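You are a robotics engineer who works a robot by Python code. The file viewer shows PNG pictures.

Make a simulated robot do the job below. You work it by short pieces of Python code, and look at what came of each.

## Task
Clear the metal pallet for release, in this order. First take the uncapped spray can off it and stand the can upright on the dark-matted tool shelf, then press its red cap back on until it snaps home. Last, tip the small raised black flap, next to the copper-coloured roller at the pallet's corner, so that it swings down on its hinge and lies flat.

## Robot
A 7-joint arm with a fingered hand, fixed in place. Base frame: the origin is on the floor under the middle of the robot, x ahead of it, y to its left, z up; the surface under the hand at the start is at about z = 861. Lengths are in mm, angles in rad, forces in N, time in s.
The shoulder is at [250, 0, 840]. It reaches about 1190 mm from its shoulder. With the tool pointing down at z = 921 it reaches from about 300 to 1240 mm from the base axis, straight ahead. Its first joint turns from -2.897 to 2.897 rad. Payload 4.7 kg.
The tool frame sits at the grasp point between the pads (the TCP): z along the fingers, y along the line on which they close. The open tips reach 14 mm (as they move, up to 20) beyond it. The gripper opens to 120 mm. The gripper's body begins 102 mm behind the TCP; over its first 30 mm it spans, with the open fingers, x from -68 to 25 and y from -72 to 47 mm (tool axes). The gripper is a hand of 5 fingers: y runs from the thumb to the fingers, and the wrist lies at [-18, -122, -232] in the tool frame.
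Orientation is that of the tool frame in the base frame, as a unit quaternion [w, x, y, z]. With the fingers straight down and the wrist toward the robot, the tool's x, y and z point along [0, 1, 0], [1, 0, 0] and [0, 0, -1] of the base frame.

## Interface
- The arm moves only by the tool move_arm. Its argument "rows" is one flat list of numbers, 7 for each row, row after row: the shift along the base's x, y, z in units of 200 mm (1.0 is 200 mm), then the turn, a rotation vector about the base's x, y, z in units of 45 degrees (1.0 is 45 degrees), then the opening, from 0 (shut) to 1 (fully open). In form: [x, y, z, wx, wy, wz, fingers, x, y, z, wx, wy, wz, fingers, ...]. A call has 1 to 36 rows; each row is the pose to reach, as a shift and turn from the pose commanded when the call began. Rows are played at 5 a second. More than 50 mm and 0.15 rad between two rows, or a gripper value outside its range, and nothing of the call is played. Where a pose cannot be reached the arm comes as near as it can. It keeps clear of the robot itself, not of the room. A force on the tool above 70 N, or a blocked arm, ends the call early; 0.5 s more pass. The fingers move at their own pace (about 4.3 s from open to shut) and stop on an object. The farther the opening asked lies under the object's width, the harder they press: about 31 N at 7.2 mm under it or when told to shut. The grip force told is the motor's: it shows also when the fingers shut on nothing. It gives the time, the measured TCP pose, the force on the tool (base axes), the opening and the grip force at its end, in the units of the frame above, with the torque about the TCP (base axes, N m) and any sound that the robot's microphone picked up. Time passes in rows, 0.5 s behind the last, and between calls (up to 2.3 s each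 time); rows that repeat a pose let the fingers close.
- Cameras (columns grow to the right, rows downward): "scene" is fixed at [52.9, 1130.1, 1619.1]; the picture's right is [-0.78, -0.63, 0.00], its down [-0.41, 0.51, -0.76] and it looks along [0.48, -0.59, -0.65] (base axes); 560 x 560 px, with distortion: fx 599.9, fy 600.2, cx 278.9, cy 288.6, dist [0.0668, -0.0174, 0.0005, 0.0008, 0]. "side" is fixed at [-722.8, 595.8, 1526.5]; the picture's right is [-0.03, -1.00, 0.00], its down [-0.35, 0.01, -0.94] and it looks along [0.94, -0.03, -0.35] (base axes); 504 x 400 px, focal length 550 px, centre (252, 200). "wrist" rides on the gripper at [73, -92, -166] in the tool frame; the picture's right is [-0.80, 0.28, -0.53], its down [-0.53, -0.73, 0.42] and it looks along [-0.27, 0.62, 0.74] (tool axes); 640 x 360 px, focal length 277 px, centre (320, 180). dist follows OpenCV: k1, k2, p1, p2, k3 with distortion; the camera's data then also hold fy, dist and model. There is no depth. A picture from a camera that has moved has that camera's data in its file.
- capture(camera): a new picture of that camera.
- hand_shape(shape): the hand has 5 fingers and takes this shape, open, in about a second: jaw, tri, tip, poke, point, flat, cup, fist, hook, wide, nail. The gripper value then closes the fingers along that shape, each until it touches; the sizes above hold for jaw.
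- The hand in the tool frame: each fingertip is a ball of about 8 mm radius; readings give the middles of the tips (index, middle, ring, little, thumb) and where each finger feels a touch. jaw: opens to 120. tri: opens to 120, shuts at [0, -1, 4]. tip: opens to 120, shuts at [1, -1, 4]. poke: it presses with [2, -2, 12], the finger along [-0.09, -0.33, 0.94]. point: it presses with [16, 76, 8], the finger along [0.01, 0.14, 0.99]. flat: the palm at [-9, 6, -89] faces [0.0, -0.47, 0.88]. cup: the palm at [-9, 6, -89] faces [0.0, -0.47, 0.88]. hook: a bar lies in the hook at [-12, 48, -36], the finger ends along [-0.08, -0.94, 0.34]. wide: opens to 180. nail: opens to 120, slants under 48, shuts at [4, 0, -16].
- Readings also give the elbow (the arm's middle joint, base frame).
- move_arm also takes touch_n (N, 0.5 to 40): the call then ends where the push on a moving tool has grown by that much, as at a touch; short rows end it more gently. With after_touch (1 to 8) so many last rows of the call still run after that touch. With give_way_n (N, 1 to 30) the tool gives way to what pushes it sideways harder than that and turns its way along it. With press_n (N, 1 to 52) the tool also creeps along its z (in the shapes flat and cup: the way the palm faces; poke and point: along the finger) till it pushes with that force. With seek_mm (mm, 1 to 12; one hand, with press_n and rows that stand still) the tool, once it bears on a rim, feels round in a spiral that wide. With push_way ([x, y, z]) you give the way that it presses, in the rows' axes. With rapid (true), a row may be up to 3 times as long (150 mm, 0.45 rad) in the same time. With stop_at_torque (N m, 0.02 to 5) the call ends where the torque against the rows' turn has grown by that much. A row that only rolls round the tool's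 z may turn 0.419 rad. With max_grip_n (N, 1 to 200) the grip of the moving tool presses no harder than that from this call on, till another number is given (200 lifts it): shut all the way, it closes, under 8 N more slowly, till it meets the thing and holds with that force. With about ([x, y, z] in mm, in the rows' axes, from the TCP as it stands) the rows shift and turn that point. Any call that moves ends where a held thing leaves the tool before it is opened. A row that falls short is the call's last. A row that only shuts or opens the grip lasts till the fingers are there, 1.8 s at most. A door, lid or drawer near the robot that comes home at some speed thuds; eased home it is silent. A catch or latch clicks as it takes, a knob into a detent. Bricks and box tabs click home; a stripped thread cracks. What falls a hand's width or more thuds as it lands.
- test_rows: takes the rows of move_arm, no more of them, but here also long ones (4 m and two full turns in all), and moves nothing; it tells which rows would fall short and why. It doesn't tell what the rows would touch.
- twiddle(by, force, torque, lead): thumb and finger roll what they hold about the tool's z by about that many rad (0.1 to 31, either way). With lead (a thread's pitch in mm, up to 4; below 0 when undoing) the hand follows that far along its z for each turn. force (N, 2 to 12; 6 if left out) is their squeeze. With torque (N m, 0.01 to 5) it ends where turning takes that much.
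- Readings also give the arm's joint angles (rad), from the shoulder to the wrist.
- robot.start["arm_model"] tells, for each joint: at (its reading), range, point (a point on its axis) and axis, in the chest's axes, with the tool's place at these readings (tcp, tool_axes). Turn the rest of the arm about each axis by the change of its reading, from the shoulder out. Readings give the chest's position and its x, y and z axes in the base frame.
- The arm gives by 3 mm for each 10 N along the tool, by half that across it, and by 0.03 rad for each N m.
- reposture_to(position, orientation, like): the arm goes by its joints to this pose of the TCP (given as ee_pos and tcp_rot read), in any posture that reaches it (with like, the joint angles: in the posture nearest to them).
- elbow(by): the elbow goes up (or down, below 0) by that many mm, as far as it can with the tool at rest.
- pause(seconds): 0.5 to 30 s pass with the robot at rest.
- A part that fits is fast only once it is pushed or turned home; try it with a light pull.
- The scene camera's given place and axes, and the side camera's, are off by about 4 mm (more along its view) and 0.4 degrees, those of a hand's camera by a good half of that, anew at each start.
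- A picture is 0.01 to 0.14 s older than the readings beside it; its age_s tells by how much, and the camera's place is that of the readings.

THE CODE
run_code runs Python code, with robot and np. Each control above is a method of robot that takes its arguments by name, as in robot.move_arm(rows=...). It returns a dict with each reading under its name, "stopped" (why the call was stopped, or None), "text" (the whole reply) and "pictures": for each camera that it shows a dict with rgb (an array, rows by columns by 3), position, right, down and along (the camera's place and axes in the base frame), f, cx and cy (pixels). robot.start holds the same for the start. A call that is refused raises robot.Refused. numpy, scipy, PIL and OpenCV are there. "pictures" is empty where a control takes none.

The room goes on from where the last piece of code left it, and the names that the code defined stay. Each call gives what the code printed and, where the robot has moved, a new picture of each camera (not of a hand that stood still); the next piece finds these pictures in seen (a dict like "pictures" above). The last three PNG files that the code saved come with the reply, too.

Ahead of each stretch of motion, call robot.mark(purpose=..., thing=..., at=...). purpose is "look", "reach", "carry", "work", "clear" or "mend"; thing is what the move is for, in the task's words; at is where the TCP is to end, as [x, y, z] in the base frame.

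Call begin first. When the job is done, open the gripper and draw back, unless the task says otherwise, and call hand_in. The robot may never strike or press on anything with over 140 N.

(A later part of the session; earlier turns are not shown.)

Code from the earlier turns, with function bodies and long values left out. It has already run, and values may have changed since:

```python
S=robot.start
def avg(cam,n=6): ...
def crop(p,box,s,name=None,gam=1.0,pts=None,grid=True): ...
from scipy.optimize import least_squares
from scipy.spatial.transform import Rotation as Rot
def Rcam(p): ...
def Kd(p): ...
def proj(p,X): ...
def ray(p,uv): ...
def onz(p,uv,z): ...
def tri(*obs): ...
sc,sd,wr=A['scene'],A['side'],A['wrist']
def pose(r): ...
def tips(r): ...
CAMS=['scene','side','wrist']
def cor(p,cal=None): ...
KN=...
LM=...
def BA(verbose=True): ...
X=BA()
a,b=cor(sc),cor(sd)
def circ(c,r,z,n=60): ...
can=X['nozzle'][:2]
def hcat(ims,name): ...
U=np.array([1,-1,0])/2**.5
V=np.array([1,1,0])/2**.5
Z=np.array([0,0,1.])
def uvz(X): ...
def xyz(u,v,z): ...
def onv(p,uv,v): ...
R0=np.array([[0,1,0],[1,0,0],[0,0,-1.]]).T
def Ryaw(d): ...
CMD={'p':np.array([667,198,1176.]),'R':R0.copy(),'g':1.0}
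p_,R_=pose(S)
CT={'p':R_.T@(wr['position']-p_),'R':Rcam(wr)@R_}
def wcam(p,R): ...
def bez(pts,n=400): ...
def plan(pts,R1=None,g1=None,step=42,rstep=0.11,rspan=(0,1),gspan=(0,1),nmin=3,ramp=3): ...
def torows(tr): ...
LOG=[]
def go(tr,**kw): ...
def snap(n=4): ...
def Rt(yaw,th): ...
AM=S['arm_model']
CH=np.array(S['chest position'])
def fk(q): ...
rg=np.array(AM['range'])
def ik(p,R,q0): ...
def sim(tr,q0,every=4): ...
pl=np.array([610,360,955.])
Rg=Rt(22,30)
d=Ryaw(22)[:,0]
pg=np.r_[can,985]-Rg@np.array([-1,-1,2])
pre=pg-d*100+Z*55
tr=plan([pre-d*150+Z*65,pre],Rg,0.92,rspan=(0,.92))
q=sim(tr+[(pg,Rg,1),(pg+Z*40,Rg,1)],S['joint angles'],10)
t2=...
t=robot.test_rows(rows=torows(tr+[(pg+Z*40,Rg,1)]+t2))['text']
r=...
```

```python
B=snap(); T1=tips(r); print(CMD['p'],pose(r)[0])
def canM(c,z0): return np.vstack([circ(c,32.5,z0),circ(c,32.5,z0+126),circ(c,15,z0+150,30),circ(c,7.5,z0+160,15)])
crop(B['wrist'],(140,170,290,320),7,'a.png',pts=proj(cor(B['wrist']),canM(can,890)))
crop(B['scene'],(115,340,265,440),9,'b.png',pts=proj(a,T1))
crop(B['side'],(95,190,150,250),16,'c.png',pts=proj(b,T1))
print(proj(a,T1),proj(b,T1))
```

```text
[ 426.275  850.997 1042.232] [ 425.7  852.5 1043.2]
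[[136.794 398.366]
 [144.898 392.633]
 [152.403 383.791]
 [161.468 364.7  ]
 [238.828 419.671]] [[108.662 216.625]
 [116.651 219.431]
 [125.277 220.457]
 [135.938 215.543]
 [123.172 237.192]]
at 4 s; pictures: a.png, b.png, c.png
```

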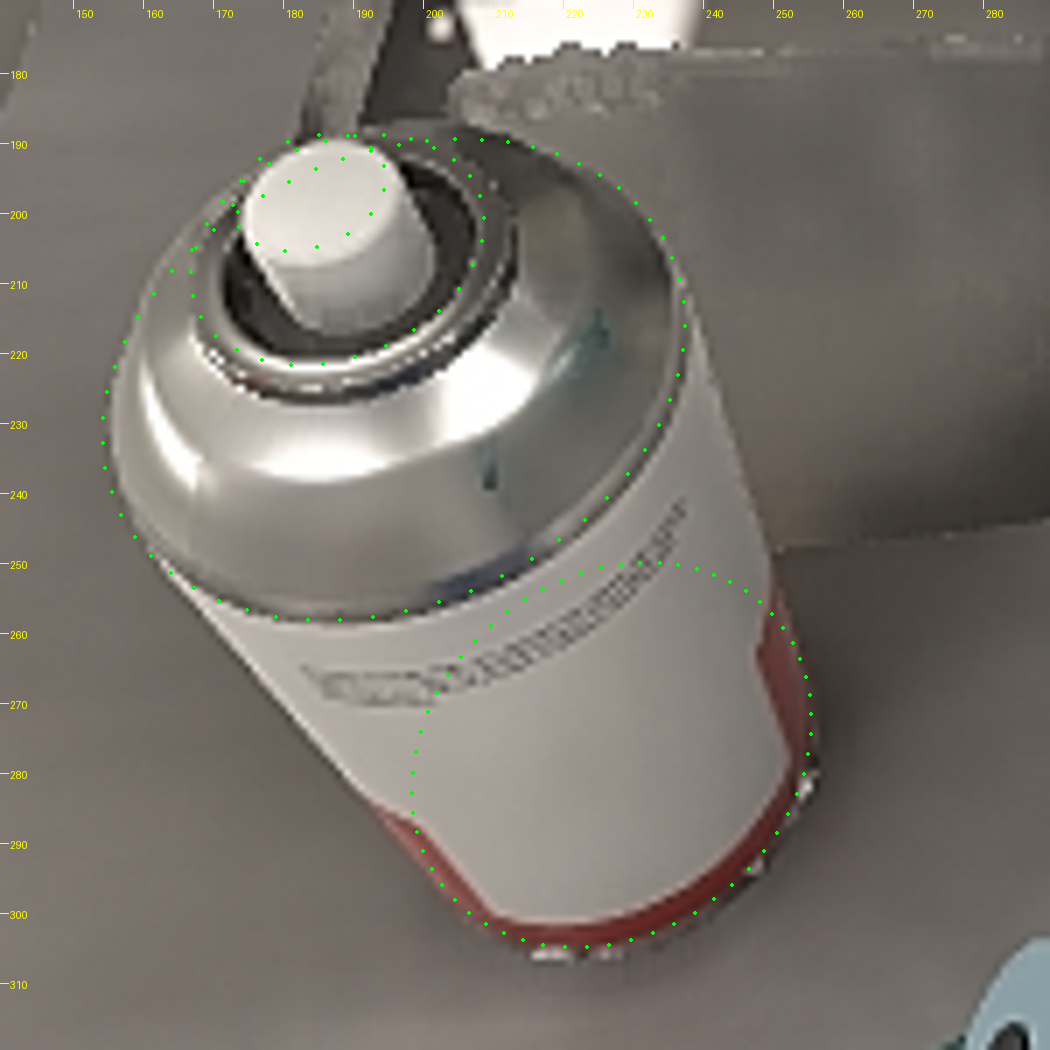

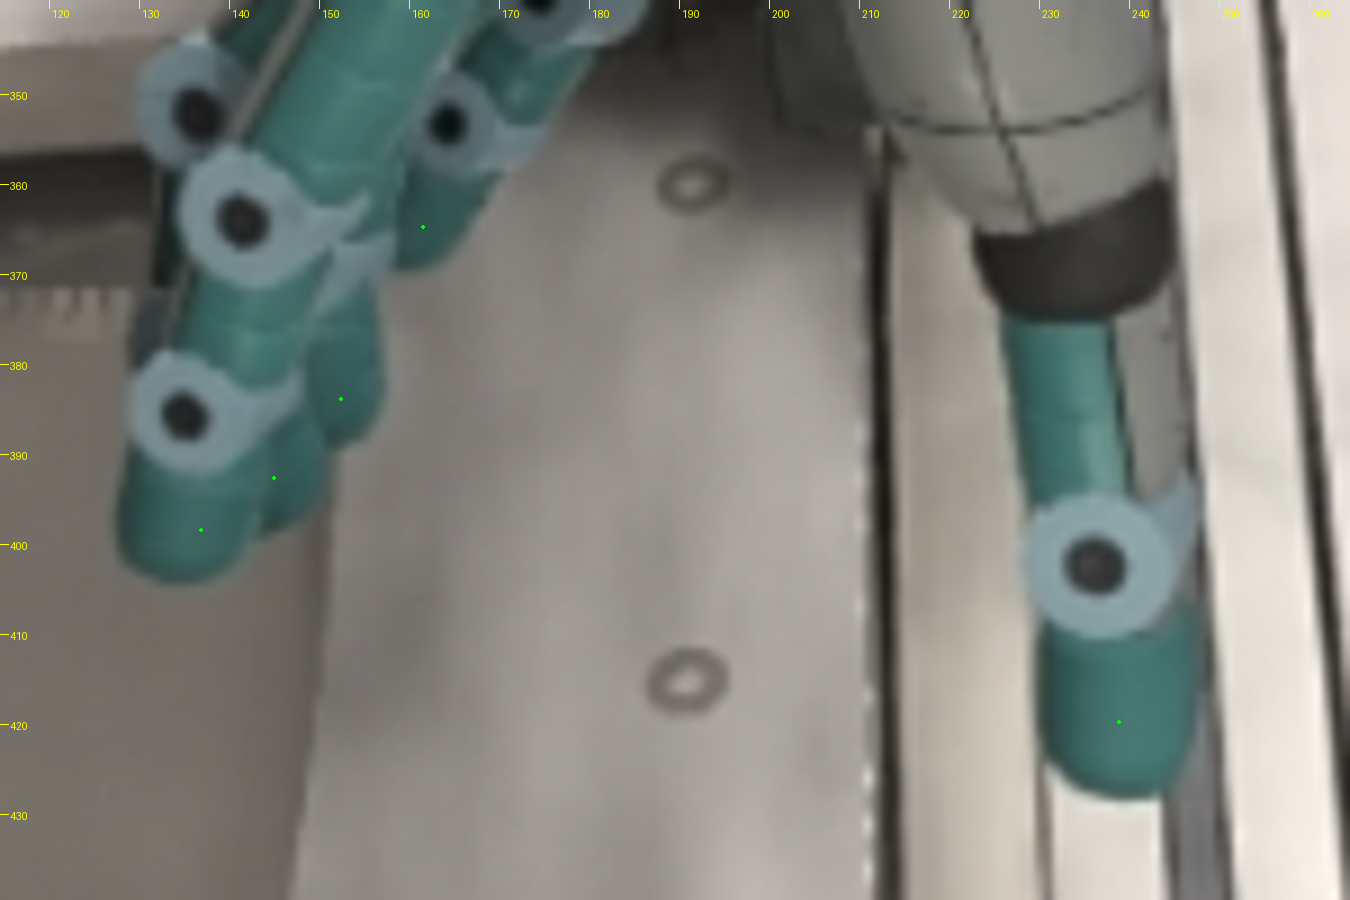

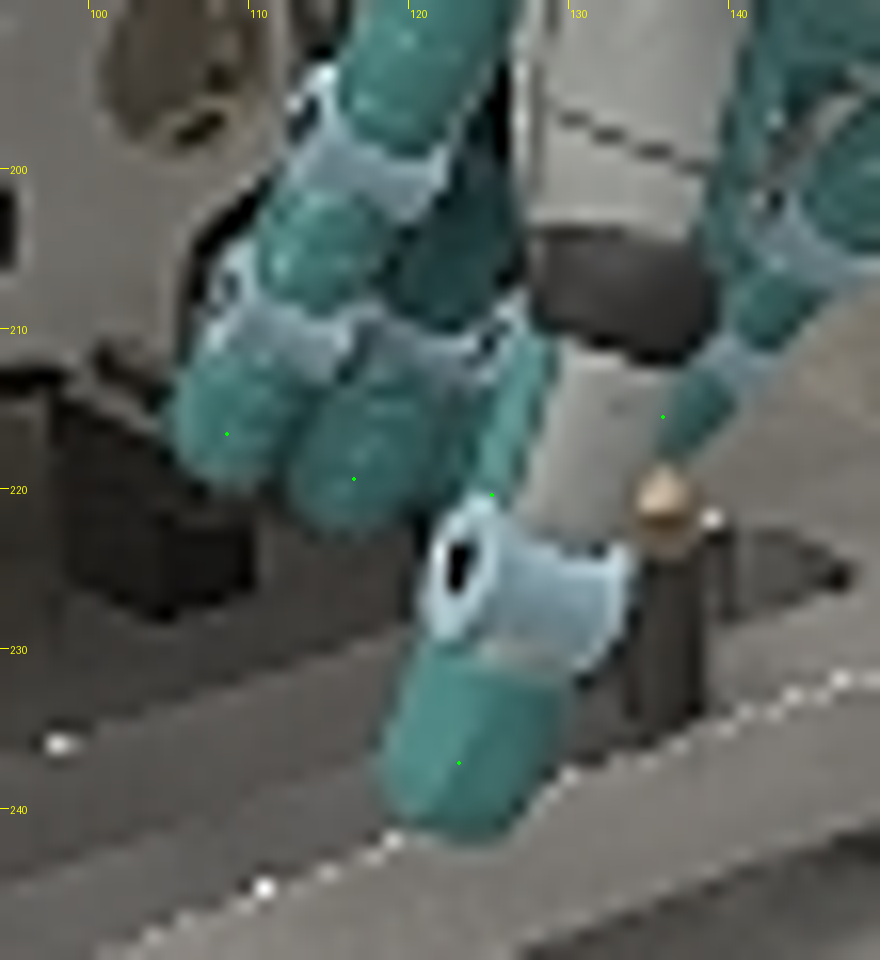

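```python
KN+=[(sc,T1[0],(134.9,397.2),1.0),(sc,T1[1],(143.3,392),1.2),(sc,T1[2],(150.7,383),1.2),(sc,T1[4],(238.9,419.8),.8),(sd,T1[0],(108.9,215.9),.6),(sd,T1[1],(116.5,218.8),.6),(sd,T1[4],(123.4,237.2),.6)]
LM['nozzle'].append((B['wrist'],(185.3,198.5)))
X=BA(); a,b=cor(sc),cor(sd); can=X['nozzle'][:2]
p1,R1=pose(r)
for n,u,v in [('thumb MCP',(233.7,367.5),(133.5,208)),('thumb DIP pin',(236.2,402.3),(123.2,224.8)),('index DIP pin',(135,385.7),(108.8,207.3)),('index PIP pin',(141.5,364),(113.4,197))]:
    Y,e=tri((a,u),(b,v)); print(n,R1.T@(Y-p1),e)
```

```text
{'scene': array([-1.989,  0.763, -0.854,  0.117,  0.35 , -0.012]), 'side': array([ 0.873,  1.284,  1.954, -0.016, -0.153, -0.078]), 'wrist': array([ 0.583,  1.149,  1.456,  0.178, -0.1  ,  0.19 ])} 10.37006338733498
nozzle [ 387.4  942.7 1048.9] [0.8 0.6 1. ] [[-0.0, -0.1], [0.1, 0.2], [-0.2, -0.1]]
captop [543.8 262.9 904.7] [1.5 1.3 1.3] [[0.0, -0.1], [-0.1, 0.1]]
c1 [390.9 291.  856.2] [1.3 1.2 1.4] [[-0.0, 0.2], [0.2, -0.2]]
s1 [583.6 711.5 889.8] [1.5 0.9 1.5] [[-0.0, 0.2], [0.2, -0.2]]
s2 [505.7 789.1 889.7] [1.3 0.8 1.4] [[0.0, -0.0], [-0.0, 0.0]]
b1 [764.1 768.  892.5] [2.2 1.  1.8] [[-0.0, 0.0], [0.0, -0.1]]
b2 [744.3 749.  892.9] [2.1 0.9 1.7] [[0.0, -0.0], [-0.0, 0.0]]
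pin [724.4 869.3 927.5] [2.2 0.9 1.8] [[0.0, -0.1], [-0.1, 0.1]]
s3 [800.2 544.8 849.6] [1.6 0.9 1.4] [[-0.1, 0.0], [-0.1, -0.3], [0.0, 0.8]]
s4 [843.  502.4 849.6] [1.7 1.  1.4] [[-0.0, 0.0], [0.0, -0.1], [-0.0, 0.3]]
gap [815.6 415.9 869.9] [1.6 1.1 1.6] [[0.1, 0.0], [0.1, -0.2]]
seam [803.3 503.9 849.8] [1.6 1.1 1.5] [[0.0, 0.0], [0.0, -0.0]]
[[0.2, -0.3], [0.2, -0.4], [0.3, -0.3], [-0.1, 0.1], [-0.4, -0.0], [0.3, 0.3], [0.2, 0.1], [-0.2, 0.2], [-0.0, 0.2], [1.0, -0.0], [0.1, -0.1], [-0.1, 0.2], [-0.1, -0.9], [1.0, 0.7], [0.7, 0.2], [0.9, 0.4], [-0.8, -0.4], [-0.4, 0.2], [-0.0, 0.2], [-0.4, -0.5]]
thumb MCP [  3.119 -52.162 -60.283] [array([ 0.1, -0.8]), array([-0.3,  0.3])]
thumb DIP pin [ 10.914 -63.173 -21.776] [array([-0. ,  0.2]), array([ 0.1, -0.1])]
index DIP pin [ 16.921  61.28  -14.815] [array([ 0.1, -0.5]), array([-0.2,  0.2])]
index PIP pin [ 19.55   54.725 -43.67 ] [array([-0.,  0.]), array([ 0., -0.])]
at 4 s; pictures: none, as the robot has not moved
```

```python
pg=np.r_[can,987]-Rg@np.array([-1.5,-1,2])
tr=plan([pg-d*35+Z*10,pg],Rg,0.76,step=22,gspan=(.4,1))
tr+=[(pg,Rg,0.46),(pg,Rg,0.46)]
robot.mark(purpose='reach',thing='spray can',at=pg.tolist())
r=go(tr,max_grip_n=25)
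```

```text
t: 8.6
ee_pos: [388.0, 943.2, 989.6]
tcp_rot: [-0.213, 0.541, 0.8, 0.144]
contact_force: [-0.3, 1.2, -0.2]
mean force: [-0.42, -0.06, 0.3]
wrist_torque: [0.02, -0.11, 0.0]
opening: 57.4
grasp_force: 8.5
shape: jaw
fingertips: [[6.8, 37.0, 4.5], [-13.3, 37.5, 4.5], [-32.1, 30.7, -0.5], [-51.3, 32.2, -15.4], [-0.2, -39.7, 3.0]]
touch: [[5.6, 31.1, 3.9], [-13.1, 32.1, 4.9], -, -, [0.1, -33.0, 3.3]]
joint angles: [-1.477, 0.618, 0.18, 0.866, -0.51, 0.81, 1.503]
elbow: [283.1, 344.8, 1178.9]
joints allow a turn about the tool's z of: [0.524, -0.524]
chest position: [250.0, -0.1, 838.7]
chest axes: [[1.0, 0.0, -0.0001], [0.0, 1.0, -0.0003], [0.0001, 0.0003, 1.0]]
at 9 s; pictures: scene, wrist, side
```

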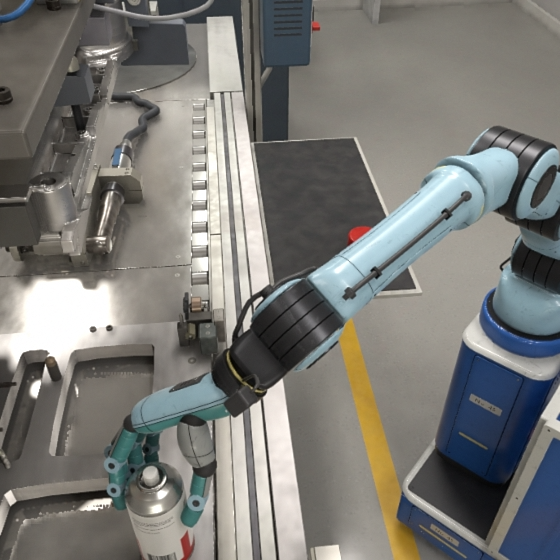

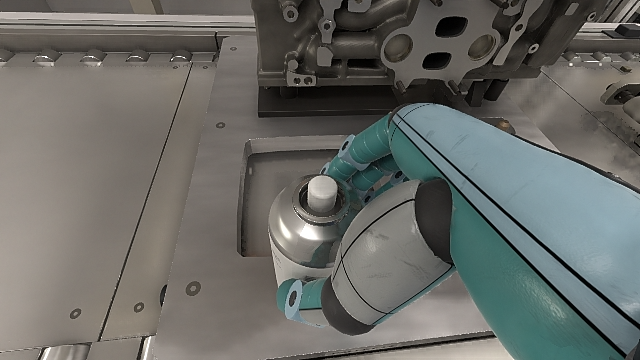

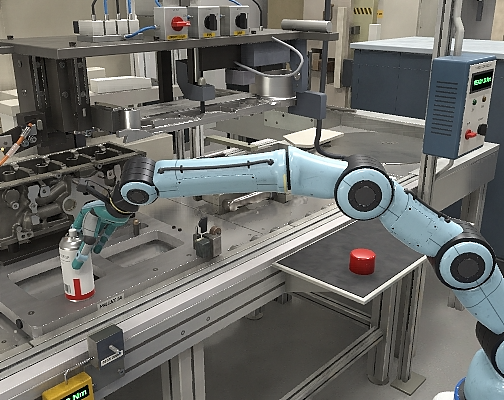

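```python
G0=snap(); rG=r
pl=np.array([618,360,pg[2]-30]); Rp=Rt(-6,30)
robot.mark(purpose='carry',thing='spray can',at=pl.tolist())
r=go([(pg,Rg,0.41)])
if r['grasp_force']>14:
    tr=plan([pg+Z*55,pg+[45,-160,75],[540,470,1050],pl+Z*70,pl+Z*14],Rp,step=32,rspan=(.1,.88),ramp=5)
    print(len(tr)); r=go(tr)
```

```text
t: 9.3
ee_pos: [387.9, 943.2, 989.5]
tcp_rot: [-0.213, 0.541, 0.8, 0.144]
contact_force: [-0.1, 0.5, -0.1]
mean force: [-0.11, 0.37, -0.01]
wrist_torque: [0.0, -0.06, 0.03]
opening: 54.9
grasp_force: 25.7
shape: jaw
fingertips: [[6.8, 37.0, 4.5], [-13.3, 37.5, 4.5], [-32.1, 30.7, -0.5], [-51.3, 32.2, -15.4], [-0.5, -38.8, 2.3]]
touch: [[6.3, 31.3, 3.6], [-13.3, 32.6, 4.9], -, -, [0.4, -31.2, 3.3]]
joint angles: [-1.477, 0.618, 0.18, 0.866, -0.51, 0.81, 1.503]
elbow: [283.1, 344.8, 1178.9]
joints allow a turn about the tool's z of: [0.524, -0.524]
chest position: [250.0, -0.1, 838.7]
chest axes: [[1.0, 0.0, -0.0001], [0.0, 1.0, -0.0003], [0.0001, 0.0003, 1.0]]
27
t: 15.3
ee_pos: [617.1, 361.9, 973.9]
tcp_rot: [-0.172, 0.717, 0.647, 0.192]
contact_force: [0.0, -0.2, -3.6]
wrist_torque: [0.02, -0.02, 0.0]
opening: 54.3
grasp_force: 21.8
shape: jaw
fingertips: [[6.8, 37.0, 4.5], [-14.2, 38.4, 4.9], [-32.1, 30.7, -0.5], [-51.3, 32.2, -15.4], [0.5, -39.0, 3.8]]
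touch: [[5.7, 31.2, 4.0], [-13.5, 31.6, 5.1], -, -, [-1.3, -32.1, 3.5]]
joint angles: [-0.81, -0.468, 0.428, 2.03, -0.583, 0.436, 1.534]
elbow: [198.6, -54.5, 1303.9]
joints allow a turn about the tool's z of: [2.443, -0.175]
chest position: [250.0, -0.2, 838.7]
chest axes: [[1.0, 0.0, -0.0001], [0.0, 1.0, -0.0001], [0.0001, 0.0001, 1.0]]
at 15 s; pictures: scene, wrist, side
```

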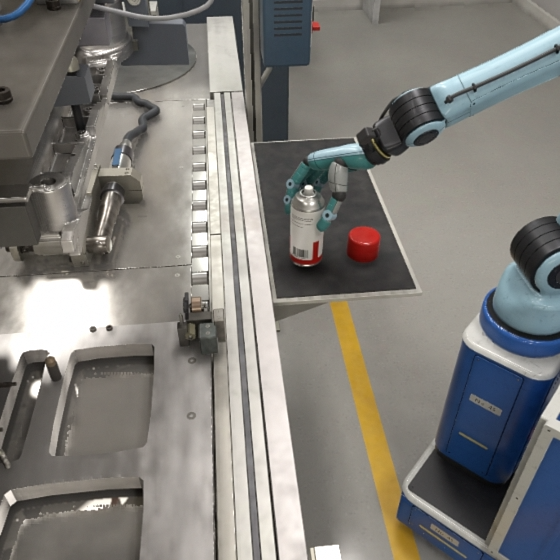

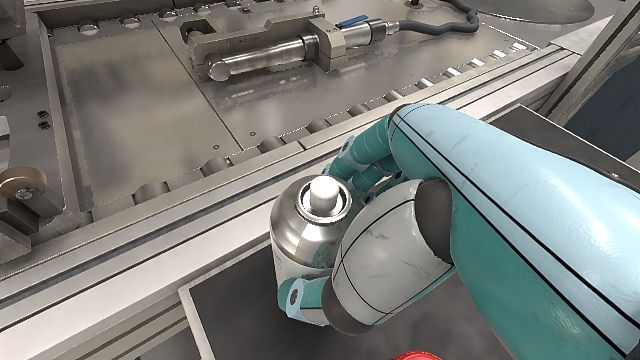

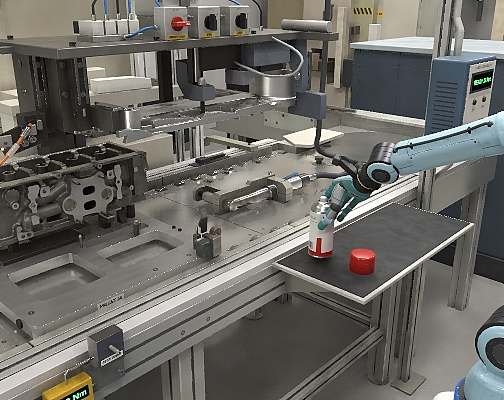

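```python
C0=snap(); rC=r
tr=plan([pl-Z*5],step=4,ramp=1)
r=go(tr,touch_n=3)
```

```text
t: 17.0
ee_pos: [617.3, 360.5, 959.7]
tcp_rot: [-0.172, 0.718, 0.647, 0.193]
contact_force: [0.5, 0.3, -1.6]
wrist_torque: [-0.04, -0.03, 0.01]
opening: 54.6
grasp_force: 21.8
shape: jaw
fingertips: [[6.8, 37.0, 4.5], [-14.2, 38.4, 4.9], [-32.1, 30.7, -0.5], [-51.3, 32.2, -15.4], [0.5, -39.0, 3.8]]
touch: [[6.1, 31.6, 3.8], [-12.8, 32.7, 4.5], -, -, [0.3, -33.9, 3.0]]
joint angles: [-0.81, -0.473, 0.457, 2.035, -0.623, 0.414, 1.578]
elbow: [203.5, -48.8, 1301.1]
joints allow a turn about the tool's z of: [2.443, -0.175]
chest position: [250.0, -0.2, 838.7]
chest axes: [[1.0, 0.0, -0.0001], [0.0, 1.0, -0.0001], [0.0001, 0.0001, 1.0]]
stopped in row 6: the force on the tool changed by as much as was asked; the commanded pose now lies on the row's line, as far along as the tool got
at 17 s; pictures: scene, wrist, side
```

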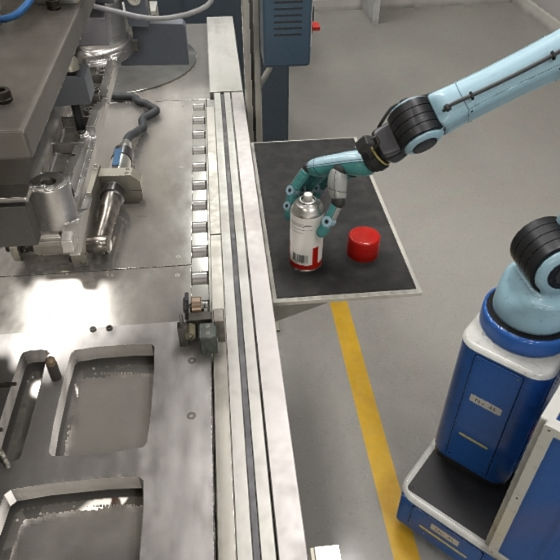

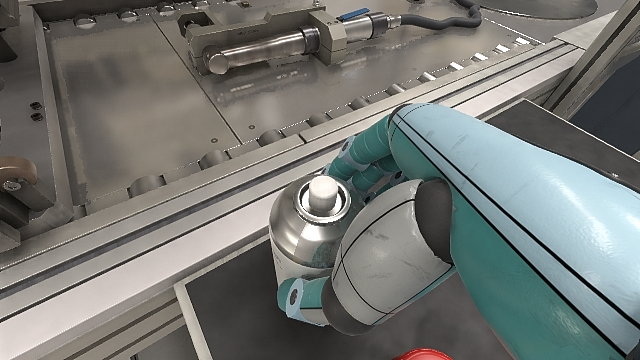

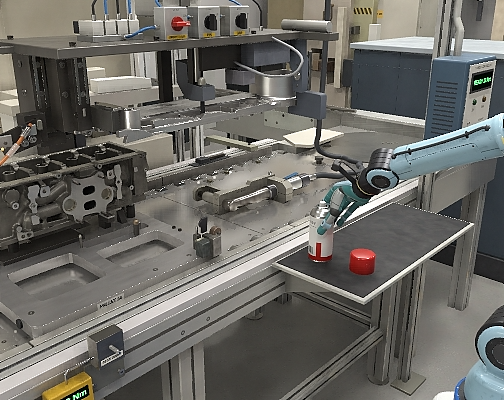

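```python
pG,RG=pose(rG); pN,RN=pose(r)
canT=RG.T@(np.r_[can,987]-pG); can2=(pN+RN@canT)[:2]; print(canT,can2)
cap=X['captop'][:2]
def handpts(g):
    y=8+60*g
    return np.array([[7,y,4,9],[9,y-1,-15,10],[11,y-4,-44,11],[-13,y,5,9],[-13,y+8,-30,10],[-33,y,0,9],[-51,y,-20,9],[0,-y-2,3,10],[0,-y,-22,12],[3,-35-.27*y,-60,14],[5,-40,-85,24],[12,25,-85,16]],float)
def clear(tr,c,z0,z1,rad=32.5):
    out=[]
    for p,R,g in tr:
        H=handpts(g); W=p+H[:,:3]@R.T
        dr=np.maximum(np.linalg.norm(W[:,:2]-c,axis=1)-rad,0); dz=np.maximum(W[:,2]-z1,0)
        out.append((np.hypot(dr,dz)-H[:,3]).min())
    return np.round(out)
Rc=Ryaw(3)
pc=np.r_[cap,893]-Rc@np.array([-2.5,-1,0])
p0=CMD['p'].copy(); dd=Ryaw(-6)[:,0]
CMD['g']=0.8
tr=plan([p0-dd*70+Z*3,pc+[30,5,62],pc+Z*45],Rc,0.8,step=20,rspan=(.1,1))
print(len(tr),clear(tr,can2,860,1010),clear(tr,cap,860,905))
sim(tr+[(pc,Rc,1)],r['joint angles'])
t=robot.test_rows(rows=torows(tr+[(pc,Rc,.8)]))['text'];print(t)
if t.startswith('every') and clear(tr,can2,860,1010).min()>8:
    robot.mark(purpose='clear',thing='spray can',at=p0.tolist())
    r=go([(p0,Rp,0.8)])
    robot.mark(purpose='reach',thing='red cap',at=pc.tolist())
    r=go(tr)
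```

```text
[-1.551 -0.731  2.108] [616.549 360.285]
11 [11. 14. 17. 22. 29. 37. 38. 39. 39. 40. 40.] [78. 71. 60. 50. 43. 41. 38. 32. 28. 28. 29.]
[617. 358. 960.] [-0.8  -0.48  0.45  2.04 -0.61  0.41  1.56] 0.0 wrist uvz [ 171.  510. 1152.]
[606. 300. 961.] [-0.76 -0.49  0.37  2.09 -0.52  0.56  1.27] 0.0 wrist uvz [ 186.  489. 1174.]
[555. 267. 944.] [-0.91 -0.52  0.35  2.13 -0.65  0.81  1.25] 0.0 wrist uvz [ 141.  471. 1174.]
[545. 265. 893.] [-0.95 -0.52  0.42  2.17 -0.74  0.77  1.36] 0.0 wrist uvz [ 129.  470. 1125.]
every row is in reach
fingertips at the last pose, as now bent (base frame): [[581.0, 274.0, 888.0], [583.0, 253.0, 888.0], [577.0, 235.0, 893.0], [580.0, 216.0, 908.0], [506.0, 263.0, 889.0]]
t: 18.8
ee_pos: [617.0, 360.2, 959.7]
tcp_rot: [-0.173, 0.718, 0.647, 0.193]
contact_force: [0.2, -0.4, -0.4]
mean force: [0.32, 0.06, -0.23]
wrist_torque: [-0.02, 0.0, -0.02]
opening: 96.2
grasp_force: 0.1
shape: jaw
fingertips: [[6.7, 56.1, 5.5], [-13.3, 56.7, 4.8], [-31.7, 57.0, -0.2], [-51.4, 57.1, -17.2], [0.2, -58.4, 3.5]]
joint angles: [-0.81, -0.475, 0.457, 2.037, -0.623, 0.414, 1.576]
elbow: [201.6, -52.4, 1304.3]
joints allow a turn about the tool's z of: [2.443, -0.175]
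chest position: [250.0, -0.2, 838.7]
chest axes: [[1.0, 0.0, -0.0001], [0.0, 1.0, 0.0], [0.0001, 0.0, 1.0]]
t: 21.5
ee_pos: [543.6, 265.6, 938.2]
tcp_rot: [-0.001, 0.688, 0.725, -0.001]
contact_force: [-0.2, -0.4, -1.3]
wrist_torque: [0.01, -0.04, 0.01]
opening: 95.7
grasp_force: 0.1
shape: jaw
fingertips: [[6.7, 56.1, 5.5], [-12.6, 56.6, 5.1], [-31.7, 57.0, -0.2], [-50.8, 58.0, -18.1], [0.2, -58.4, 3.5]]
joint angles: [-0.949, -0.515, 0.354, 2.129, -0.67, 0.857, 1.265]
elbow: [179.2, -96.9, 1300.7]
joints allow a turn about the tool's z of: [2.094, -0.349]
chest position: [250.0, -0.3, 838.7]
chest axes: [[1.0, 0.0, -0.0001], [0.0, 1.0, 0.0], [0.0001, 0.0, 1.0]]
at 22 s; pictures: scene, wrist, side
```

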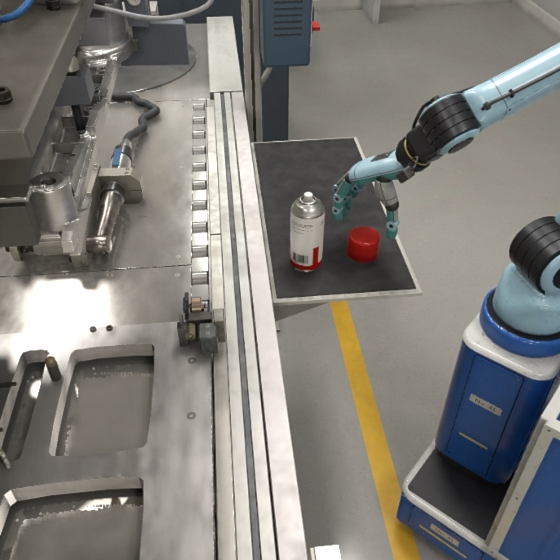

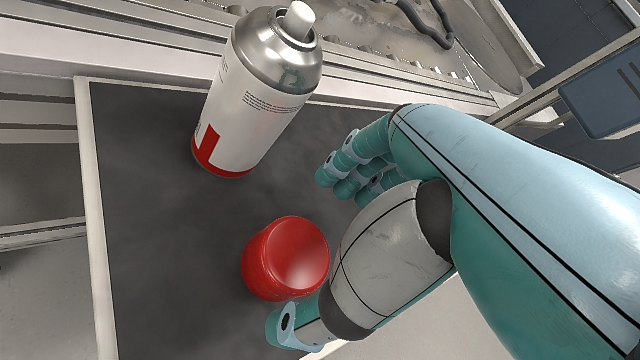

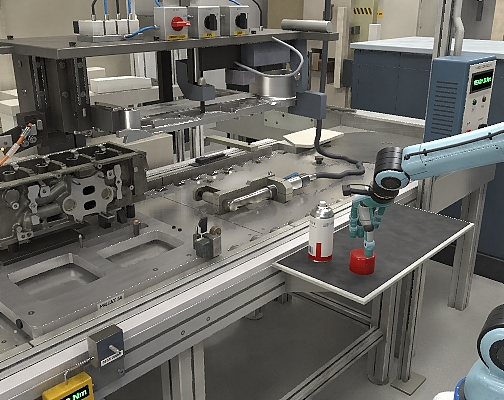

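```python
D=snap(); rD=r
def capM(c,z0): return np.vstack([circ(c,32.5,z0),circ(c,32.5,z0+42),circ(c,29.5,z0+45)])
w=cor(D['wrist'])
crop(D['wrist'],(180,0,340,190),6,'a.png',pts=proj(w,canM(can2,860)))
crop(D['wrist'],(230,205,340,315),8,'b.png',pts=proj(w,capM(cap,860)))
hcat([crop(D['scene'],(280,180,335,280),10,pts=proj(a,canM(can2,860))),crop(D['side'],(300,195,345,270),13,pts=proj(b,canM(can2,860)))],'c.png')
```

```text
at 22 s; pictures: a.png, b.png, c.png
```

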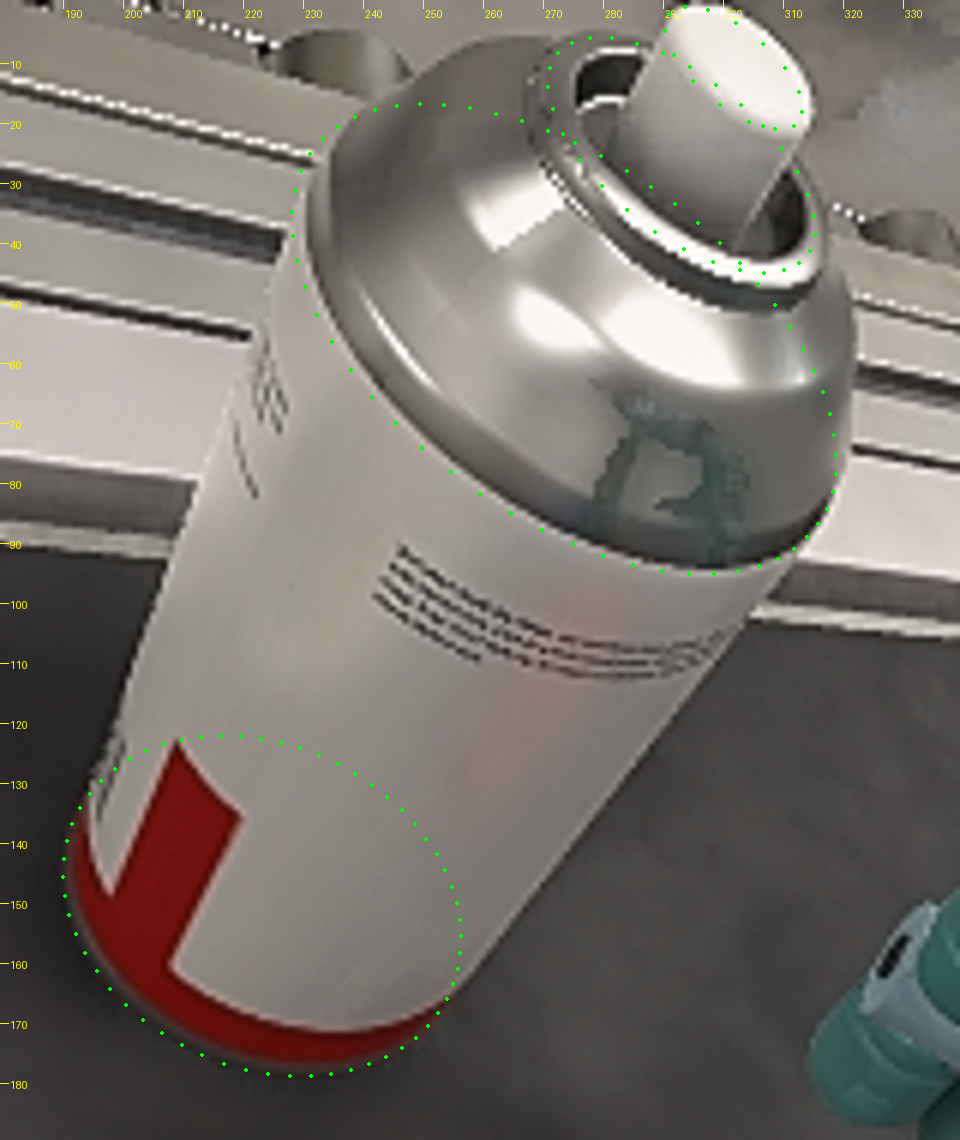

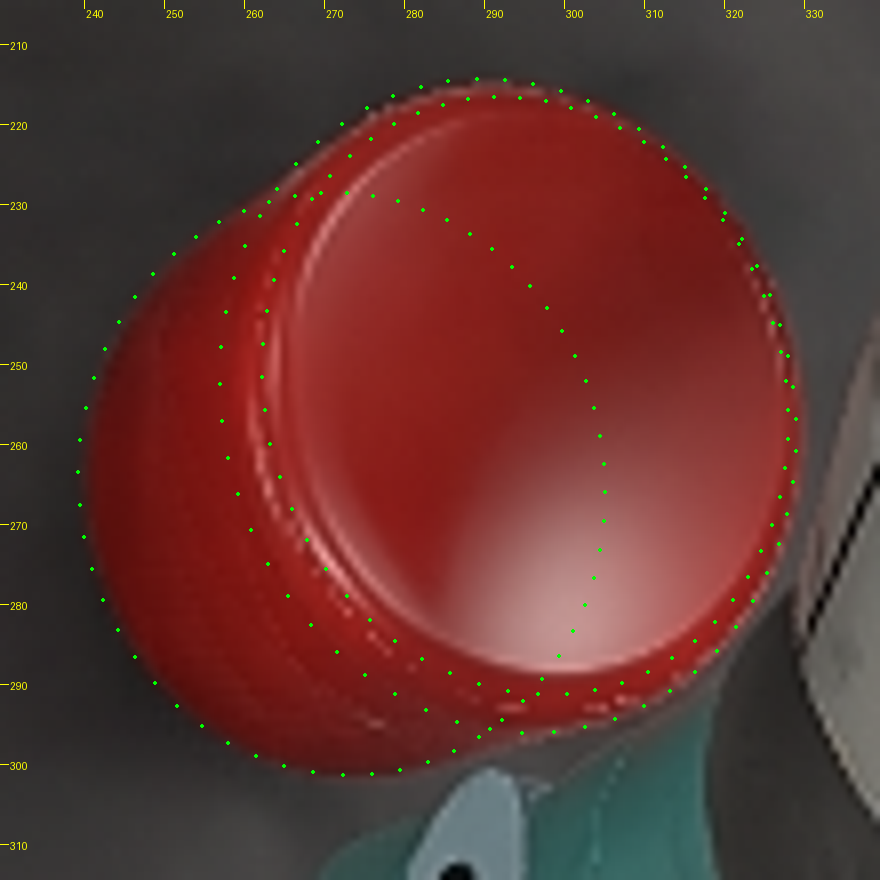

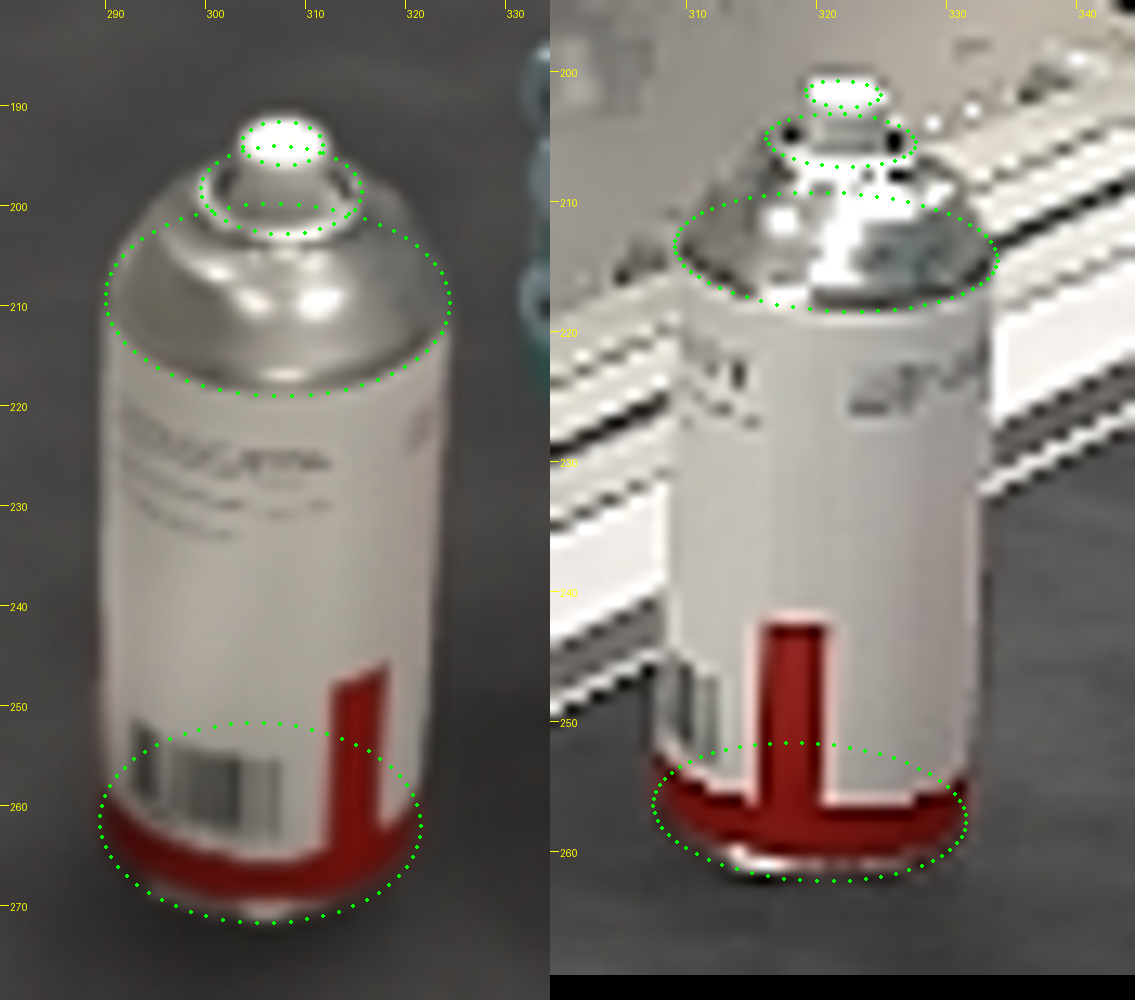

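```python
cap=cap+[0,-0.5]
pc=np.r_[cap,892]-Rc@np.array([-2.8,-0.8,0])+[0.8,-0.3,0]
tr=plan([pc],Rc,0.70,step=14,ramp=2,gspan=(.3,1))+[(pc,Rc,0.41),(pc,Rc,0.41)]
r=go(tr,max_grip_n=25)
E=snap(); rE=r
crop(E['wrist'],(250,150,380,320),6,'a.png',pts=proj(cor(E['wrist']),capM(cap,860)))
```

```text
t: 24.7
ee_pos: [545.3, 265.3, 894.1]
tcp_rot: [-0.001, 0.688, 0.725, -0.001]
contact_force: [1.2, -0.2, 0.0]
mean force: [0.03, 0.24, -0.1]
wrist_torque: [0.01, 0.04, -0.02]
opening: 55.2
grasp_force: 25.1
shape: jaw
fingertips: [[8.3, 38.7, 4.9], [-14.5, 38.6, 5.4], [-32.2, 31.3, -0.4], [-50.7, 34.6, -15.7], [0.4, -36.4, 3.4]]
touch: [[7.1, 33.9, 4.6], [-13.0, 34.6, 4.7], -, -, [-0.3, -29.8, 3.7]]
joint angles: [-0.942, -0.517, 0.422, 2.175, -0.737, 0.766, 1.358]
elbow: [194.7, -79.9, 1298.8]
joints allow a turn about the tool's z of: [2.094, -0.349]
chest position: [250.0, -0.3, 838.7]
chest axes: [[1.0, 0.0, -0.0001], [0.0, 1.0, 0.0], [0.0001, 0.0, 1.0]]
at 25 s; pictures: scene, wrist, side, a.png
```

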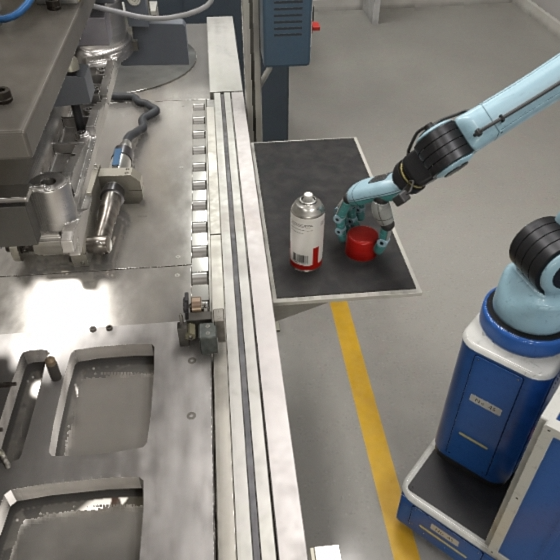

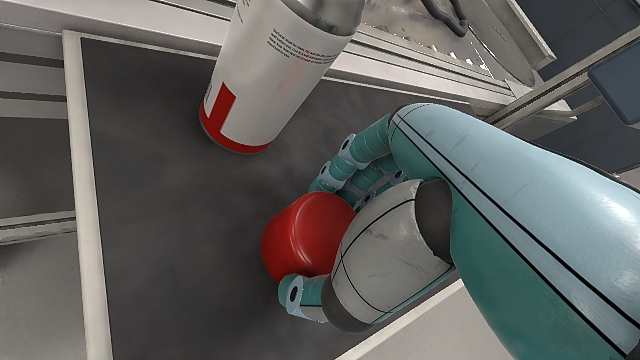

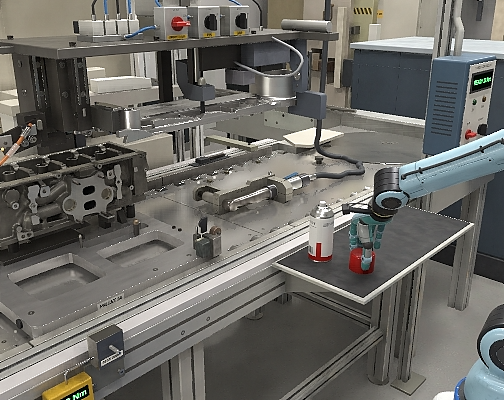

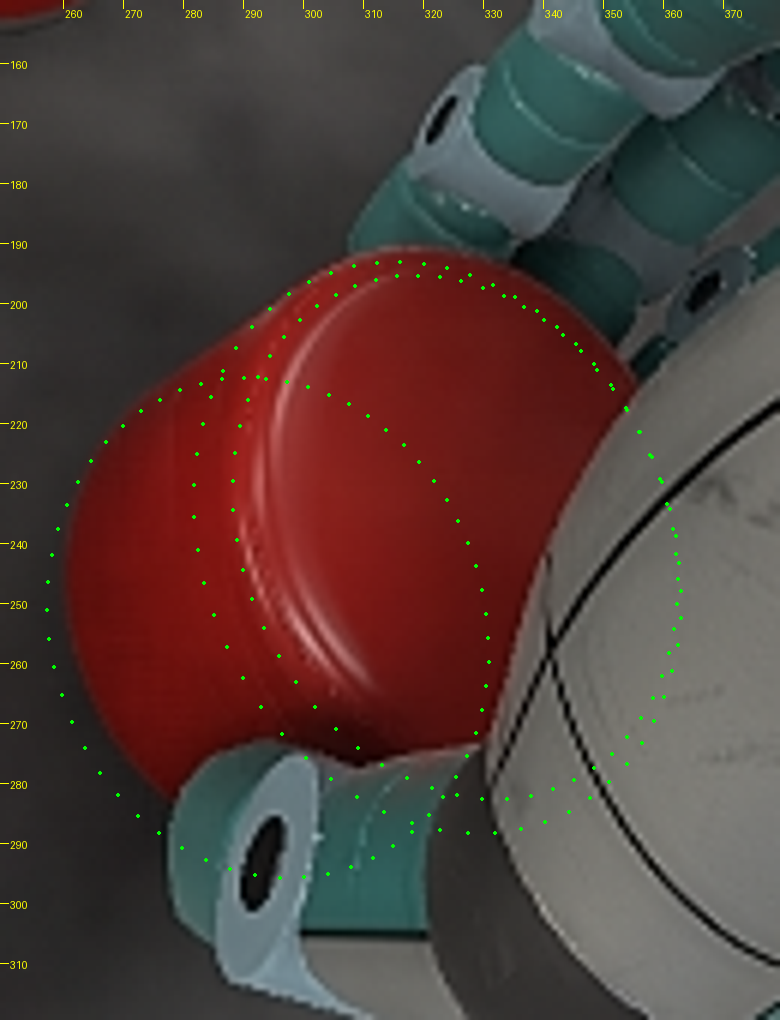

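```python
capT=np.array([-3,2.3,0]); Rk=Ryaw(28)
pk=np.r_[can2,1064]-Rk@capT+[0.8,-0.5,0]
p0=CMD['p'].copy()
tr=plan([p0+[0,0,150],[565,292,1088],pk+[-6,-8,20],pk],Rk,step=26,rspan=(.3,.92))
print(len(tr),clear(tr,can2,860,1020))
print([(round(np.linalg.norm((p+R@capT)[:2]-can2)),round(p[2]-34)) for p,R,g in tr])
robot.mark(purpose='carry',thing='red cap',at=(pk-Z*44).tolist())
if clear(tr,can2,860,1020).min()>15: r=go(tr)
```

```text
15 [46. 46. 46. 48. 48. 47. 45. 45. 50. 52. 53. 50. 42. 33. 30.]
[(120, 862), (120, 874), (120, 894), (119, 919), (118, 943), (116, 967), (114, 991), (109, 1015), (98, 1036), (78, 1049), (53, 1052), (29, 1050), (11, 1042), (2, 1033), (1, 1030)]
t: 28.0
ee_pos: [615.5, 361.4, 1064.9]
tcp_rot: [-0.001, 0.516, 0.857, 0.002]
contact_force: [0.7, 0.5, -0.1]
wrist_torque: [0.03, 0.03, -0.04]
opening: 54.3
grasp_force: 22.3
shape: jaw
fingertips: [[7.8, 37.9, 4.7], [-13.1, 38.4, 5.3], [-31.7, 30.8, -0.1], [-50.6, 34.7, -14.5], [-0.4, -37.0, 3.0]]
touch: [[7.0, 32.7, 5.0], [-12.2, 33.3, 4.5], -, -, [-1.8, -31.2, 2.8]]
joint angles: [-0.826, -0.288, 0.222, 1.789, -0.274, 0.819, 0.466]
elbow: [219.4, -29.8, 1322.6]
joints allow a turn about the tool's z of: [2.094, -2.618]
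chest position: [250.0, -0.2, 838.7]
chest axes: [[1.0, 0.0, -0.0001], [0.0, 1.0, -0.0001], [0.0001, 0.0001, 1.0]]
at 28 s; pictures: scene, wrist, side
```

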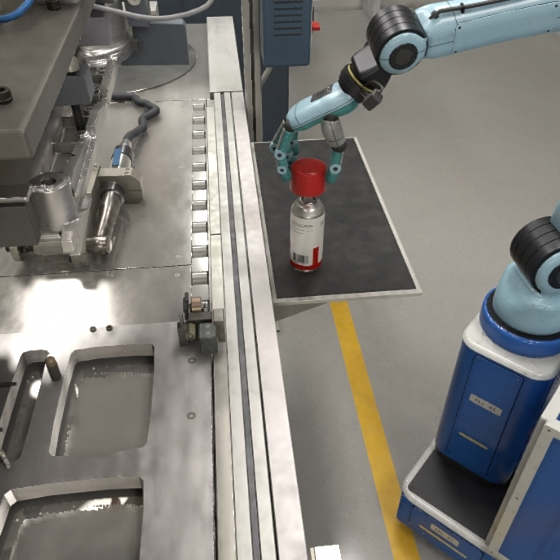

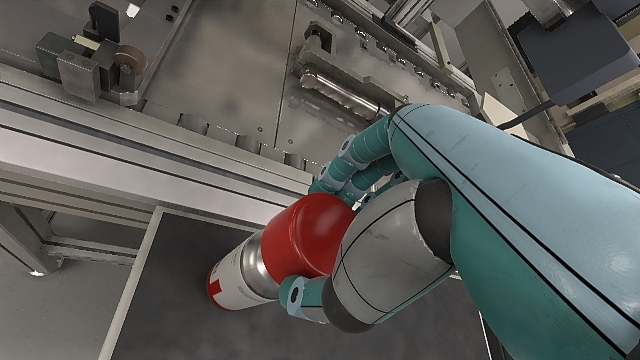

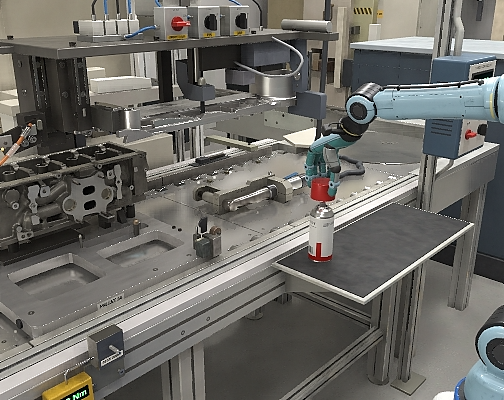

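```python
F=snap(8); rF=r
M=np.vstack([capM(can2,1030.7),circ(can2,32.5,986),circ(can2,32.5,861)])
crop(F['wrist'],(195,175,375,325),7,'a.png',pts=proj(cor(F['wrist']),M))
hcat([crop(F['scene'],(280,145,340,225),12,pts=proj(a,M)),crop(F['side'],(300,165,345,225),16,pts=proj(b,M))],'b.png')
crop(F['wrist'],(25,0,165,115),9,'c.png',gam=0.6)
```

```text
at 28 s; pictures: a.png, b.png, c.png
```

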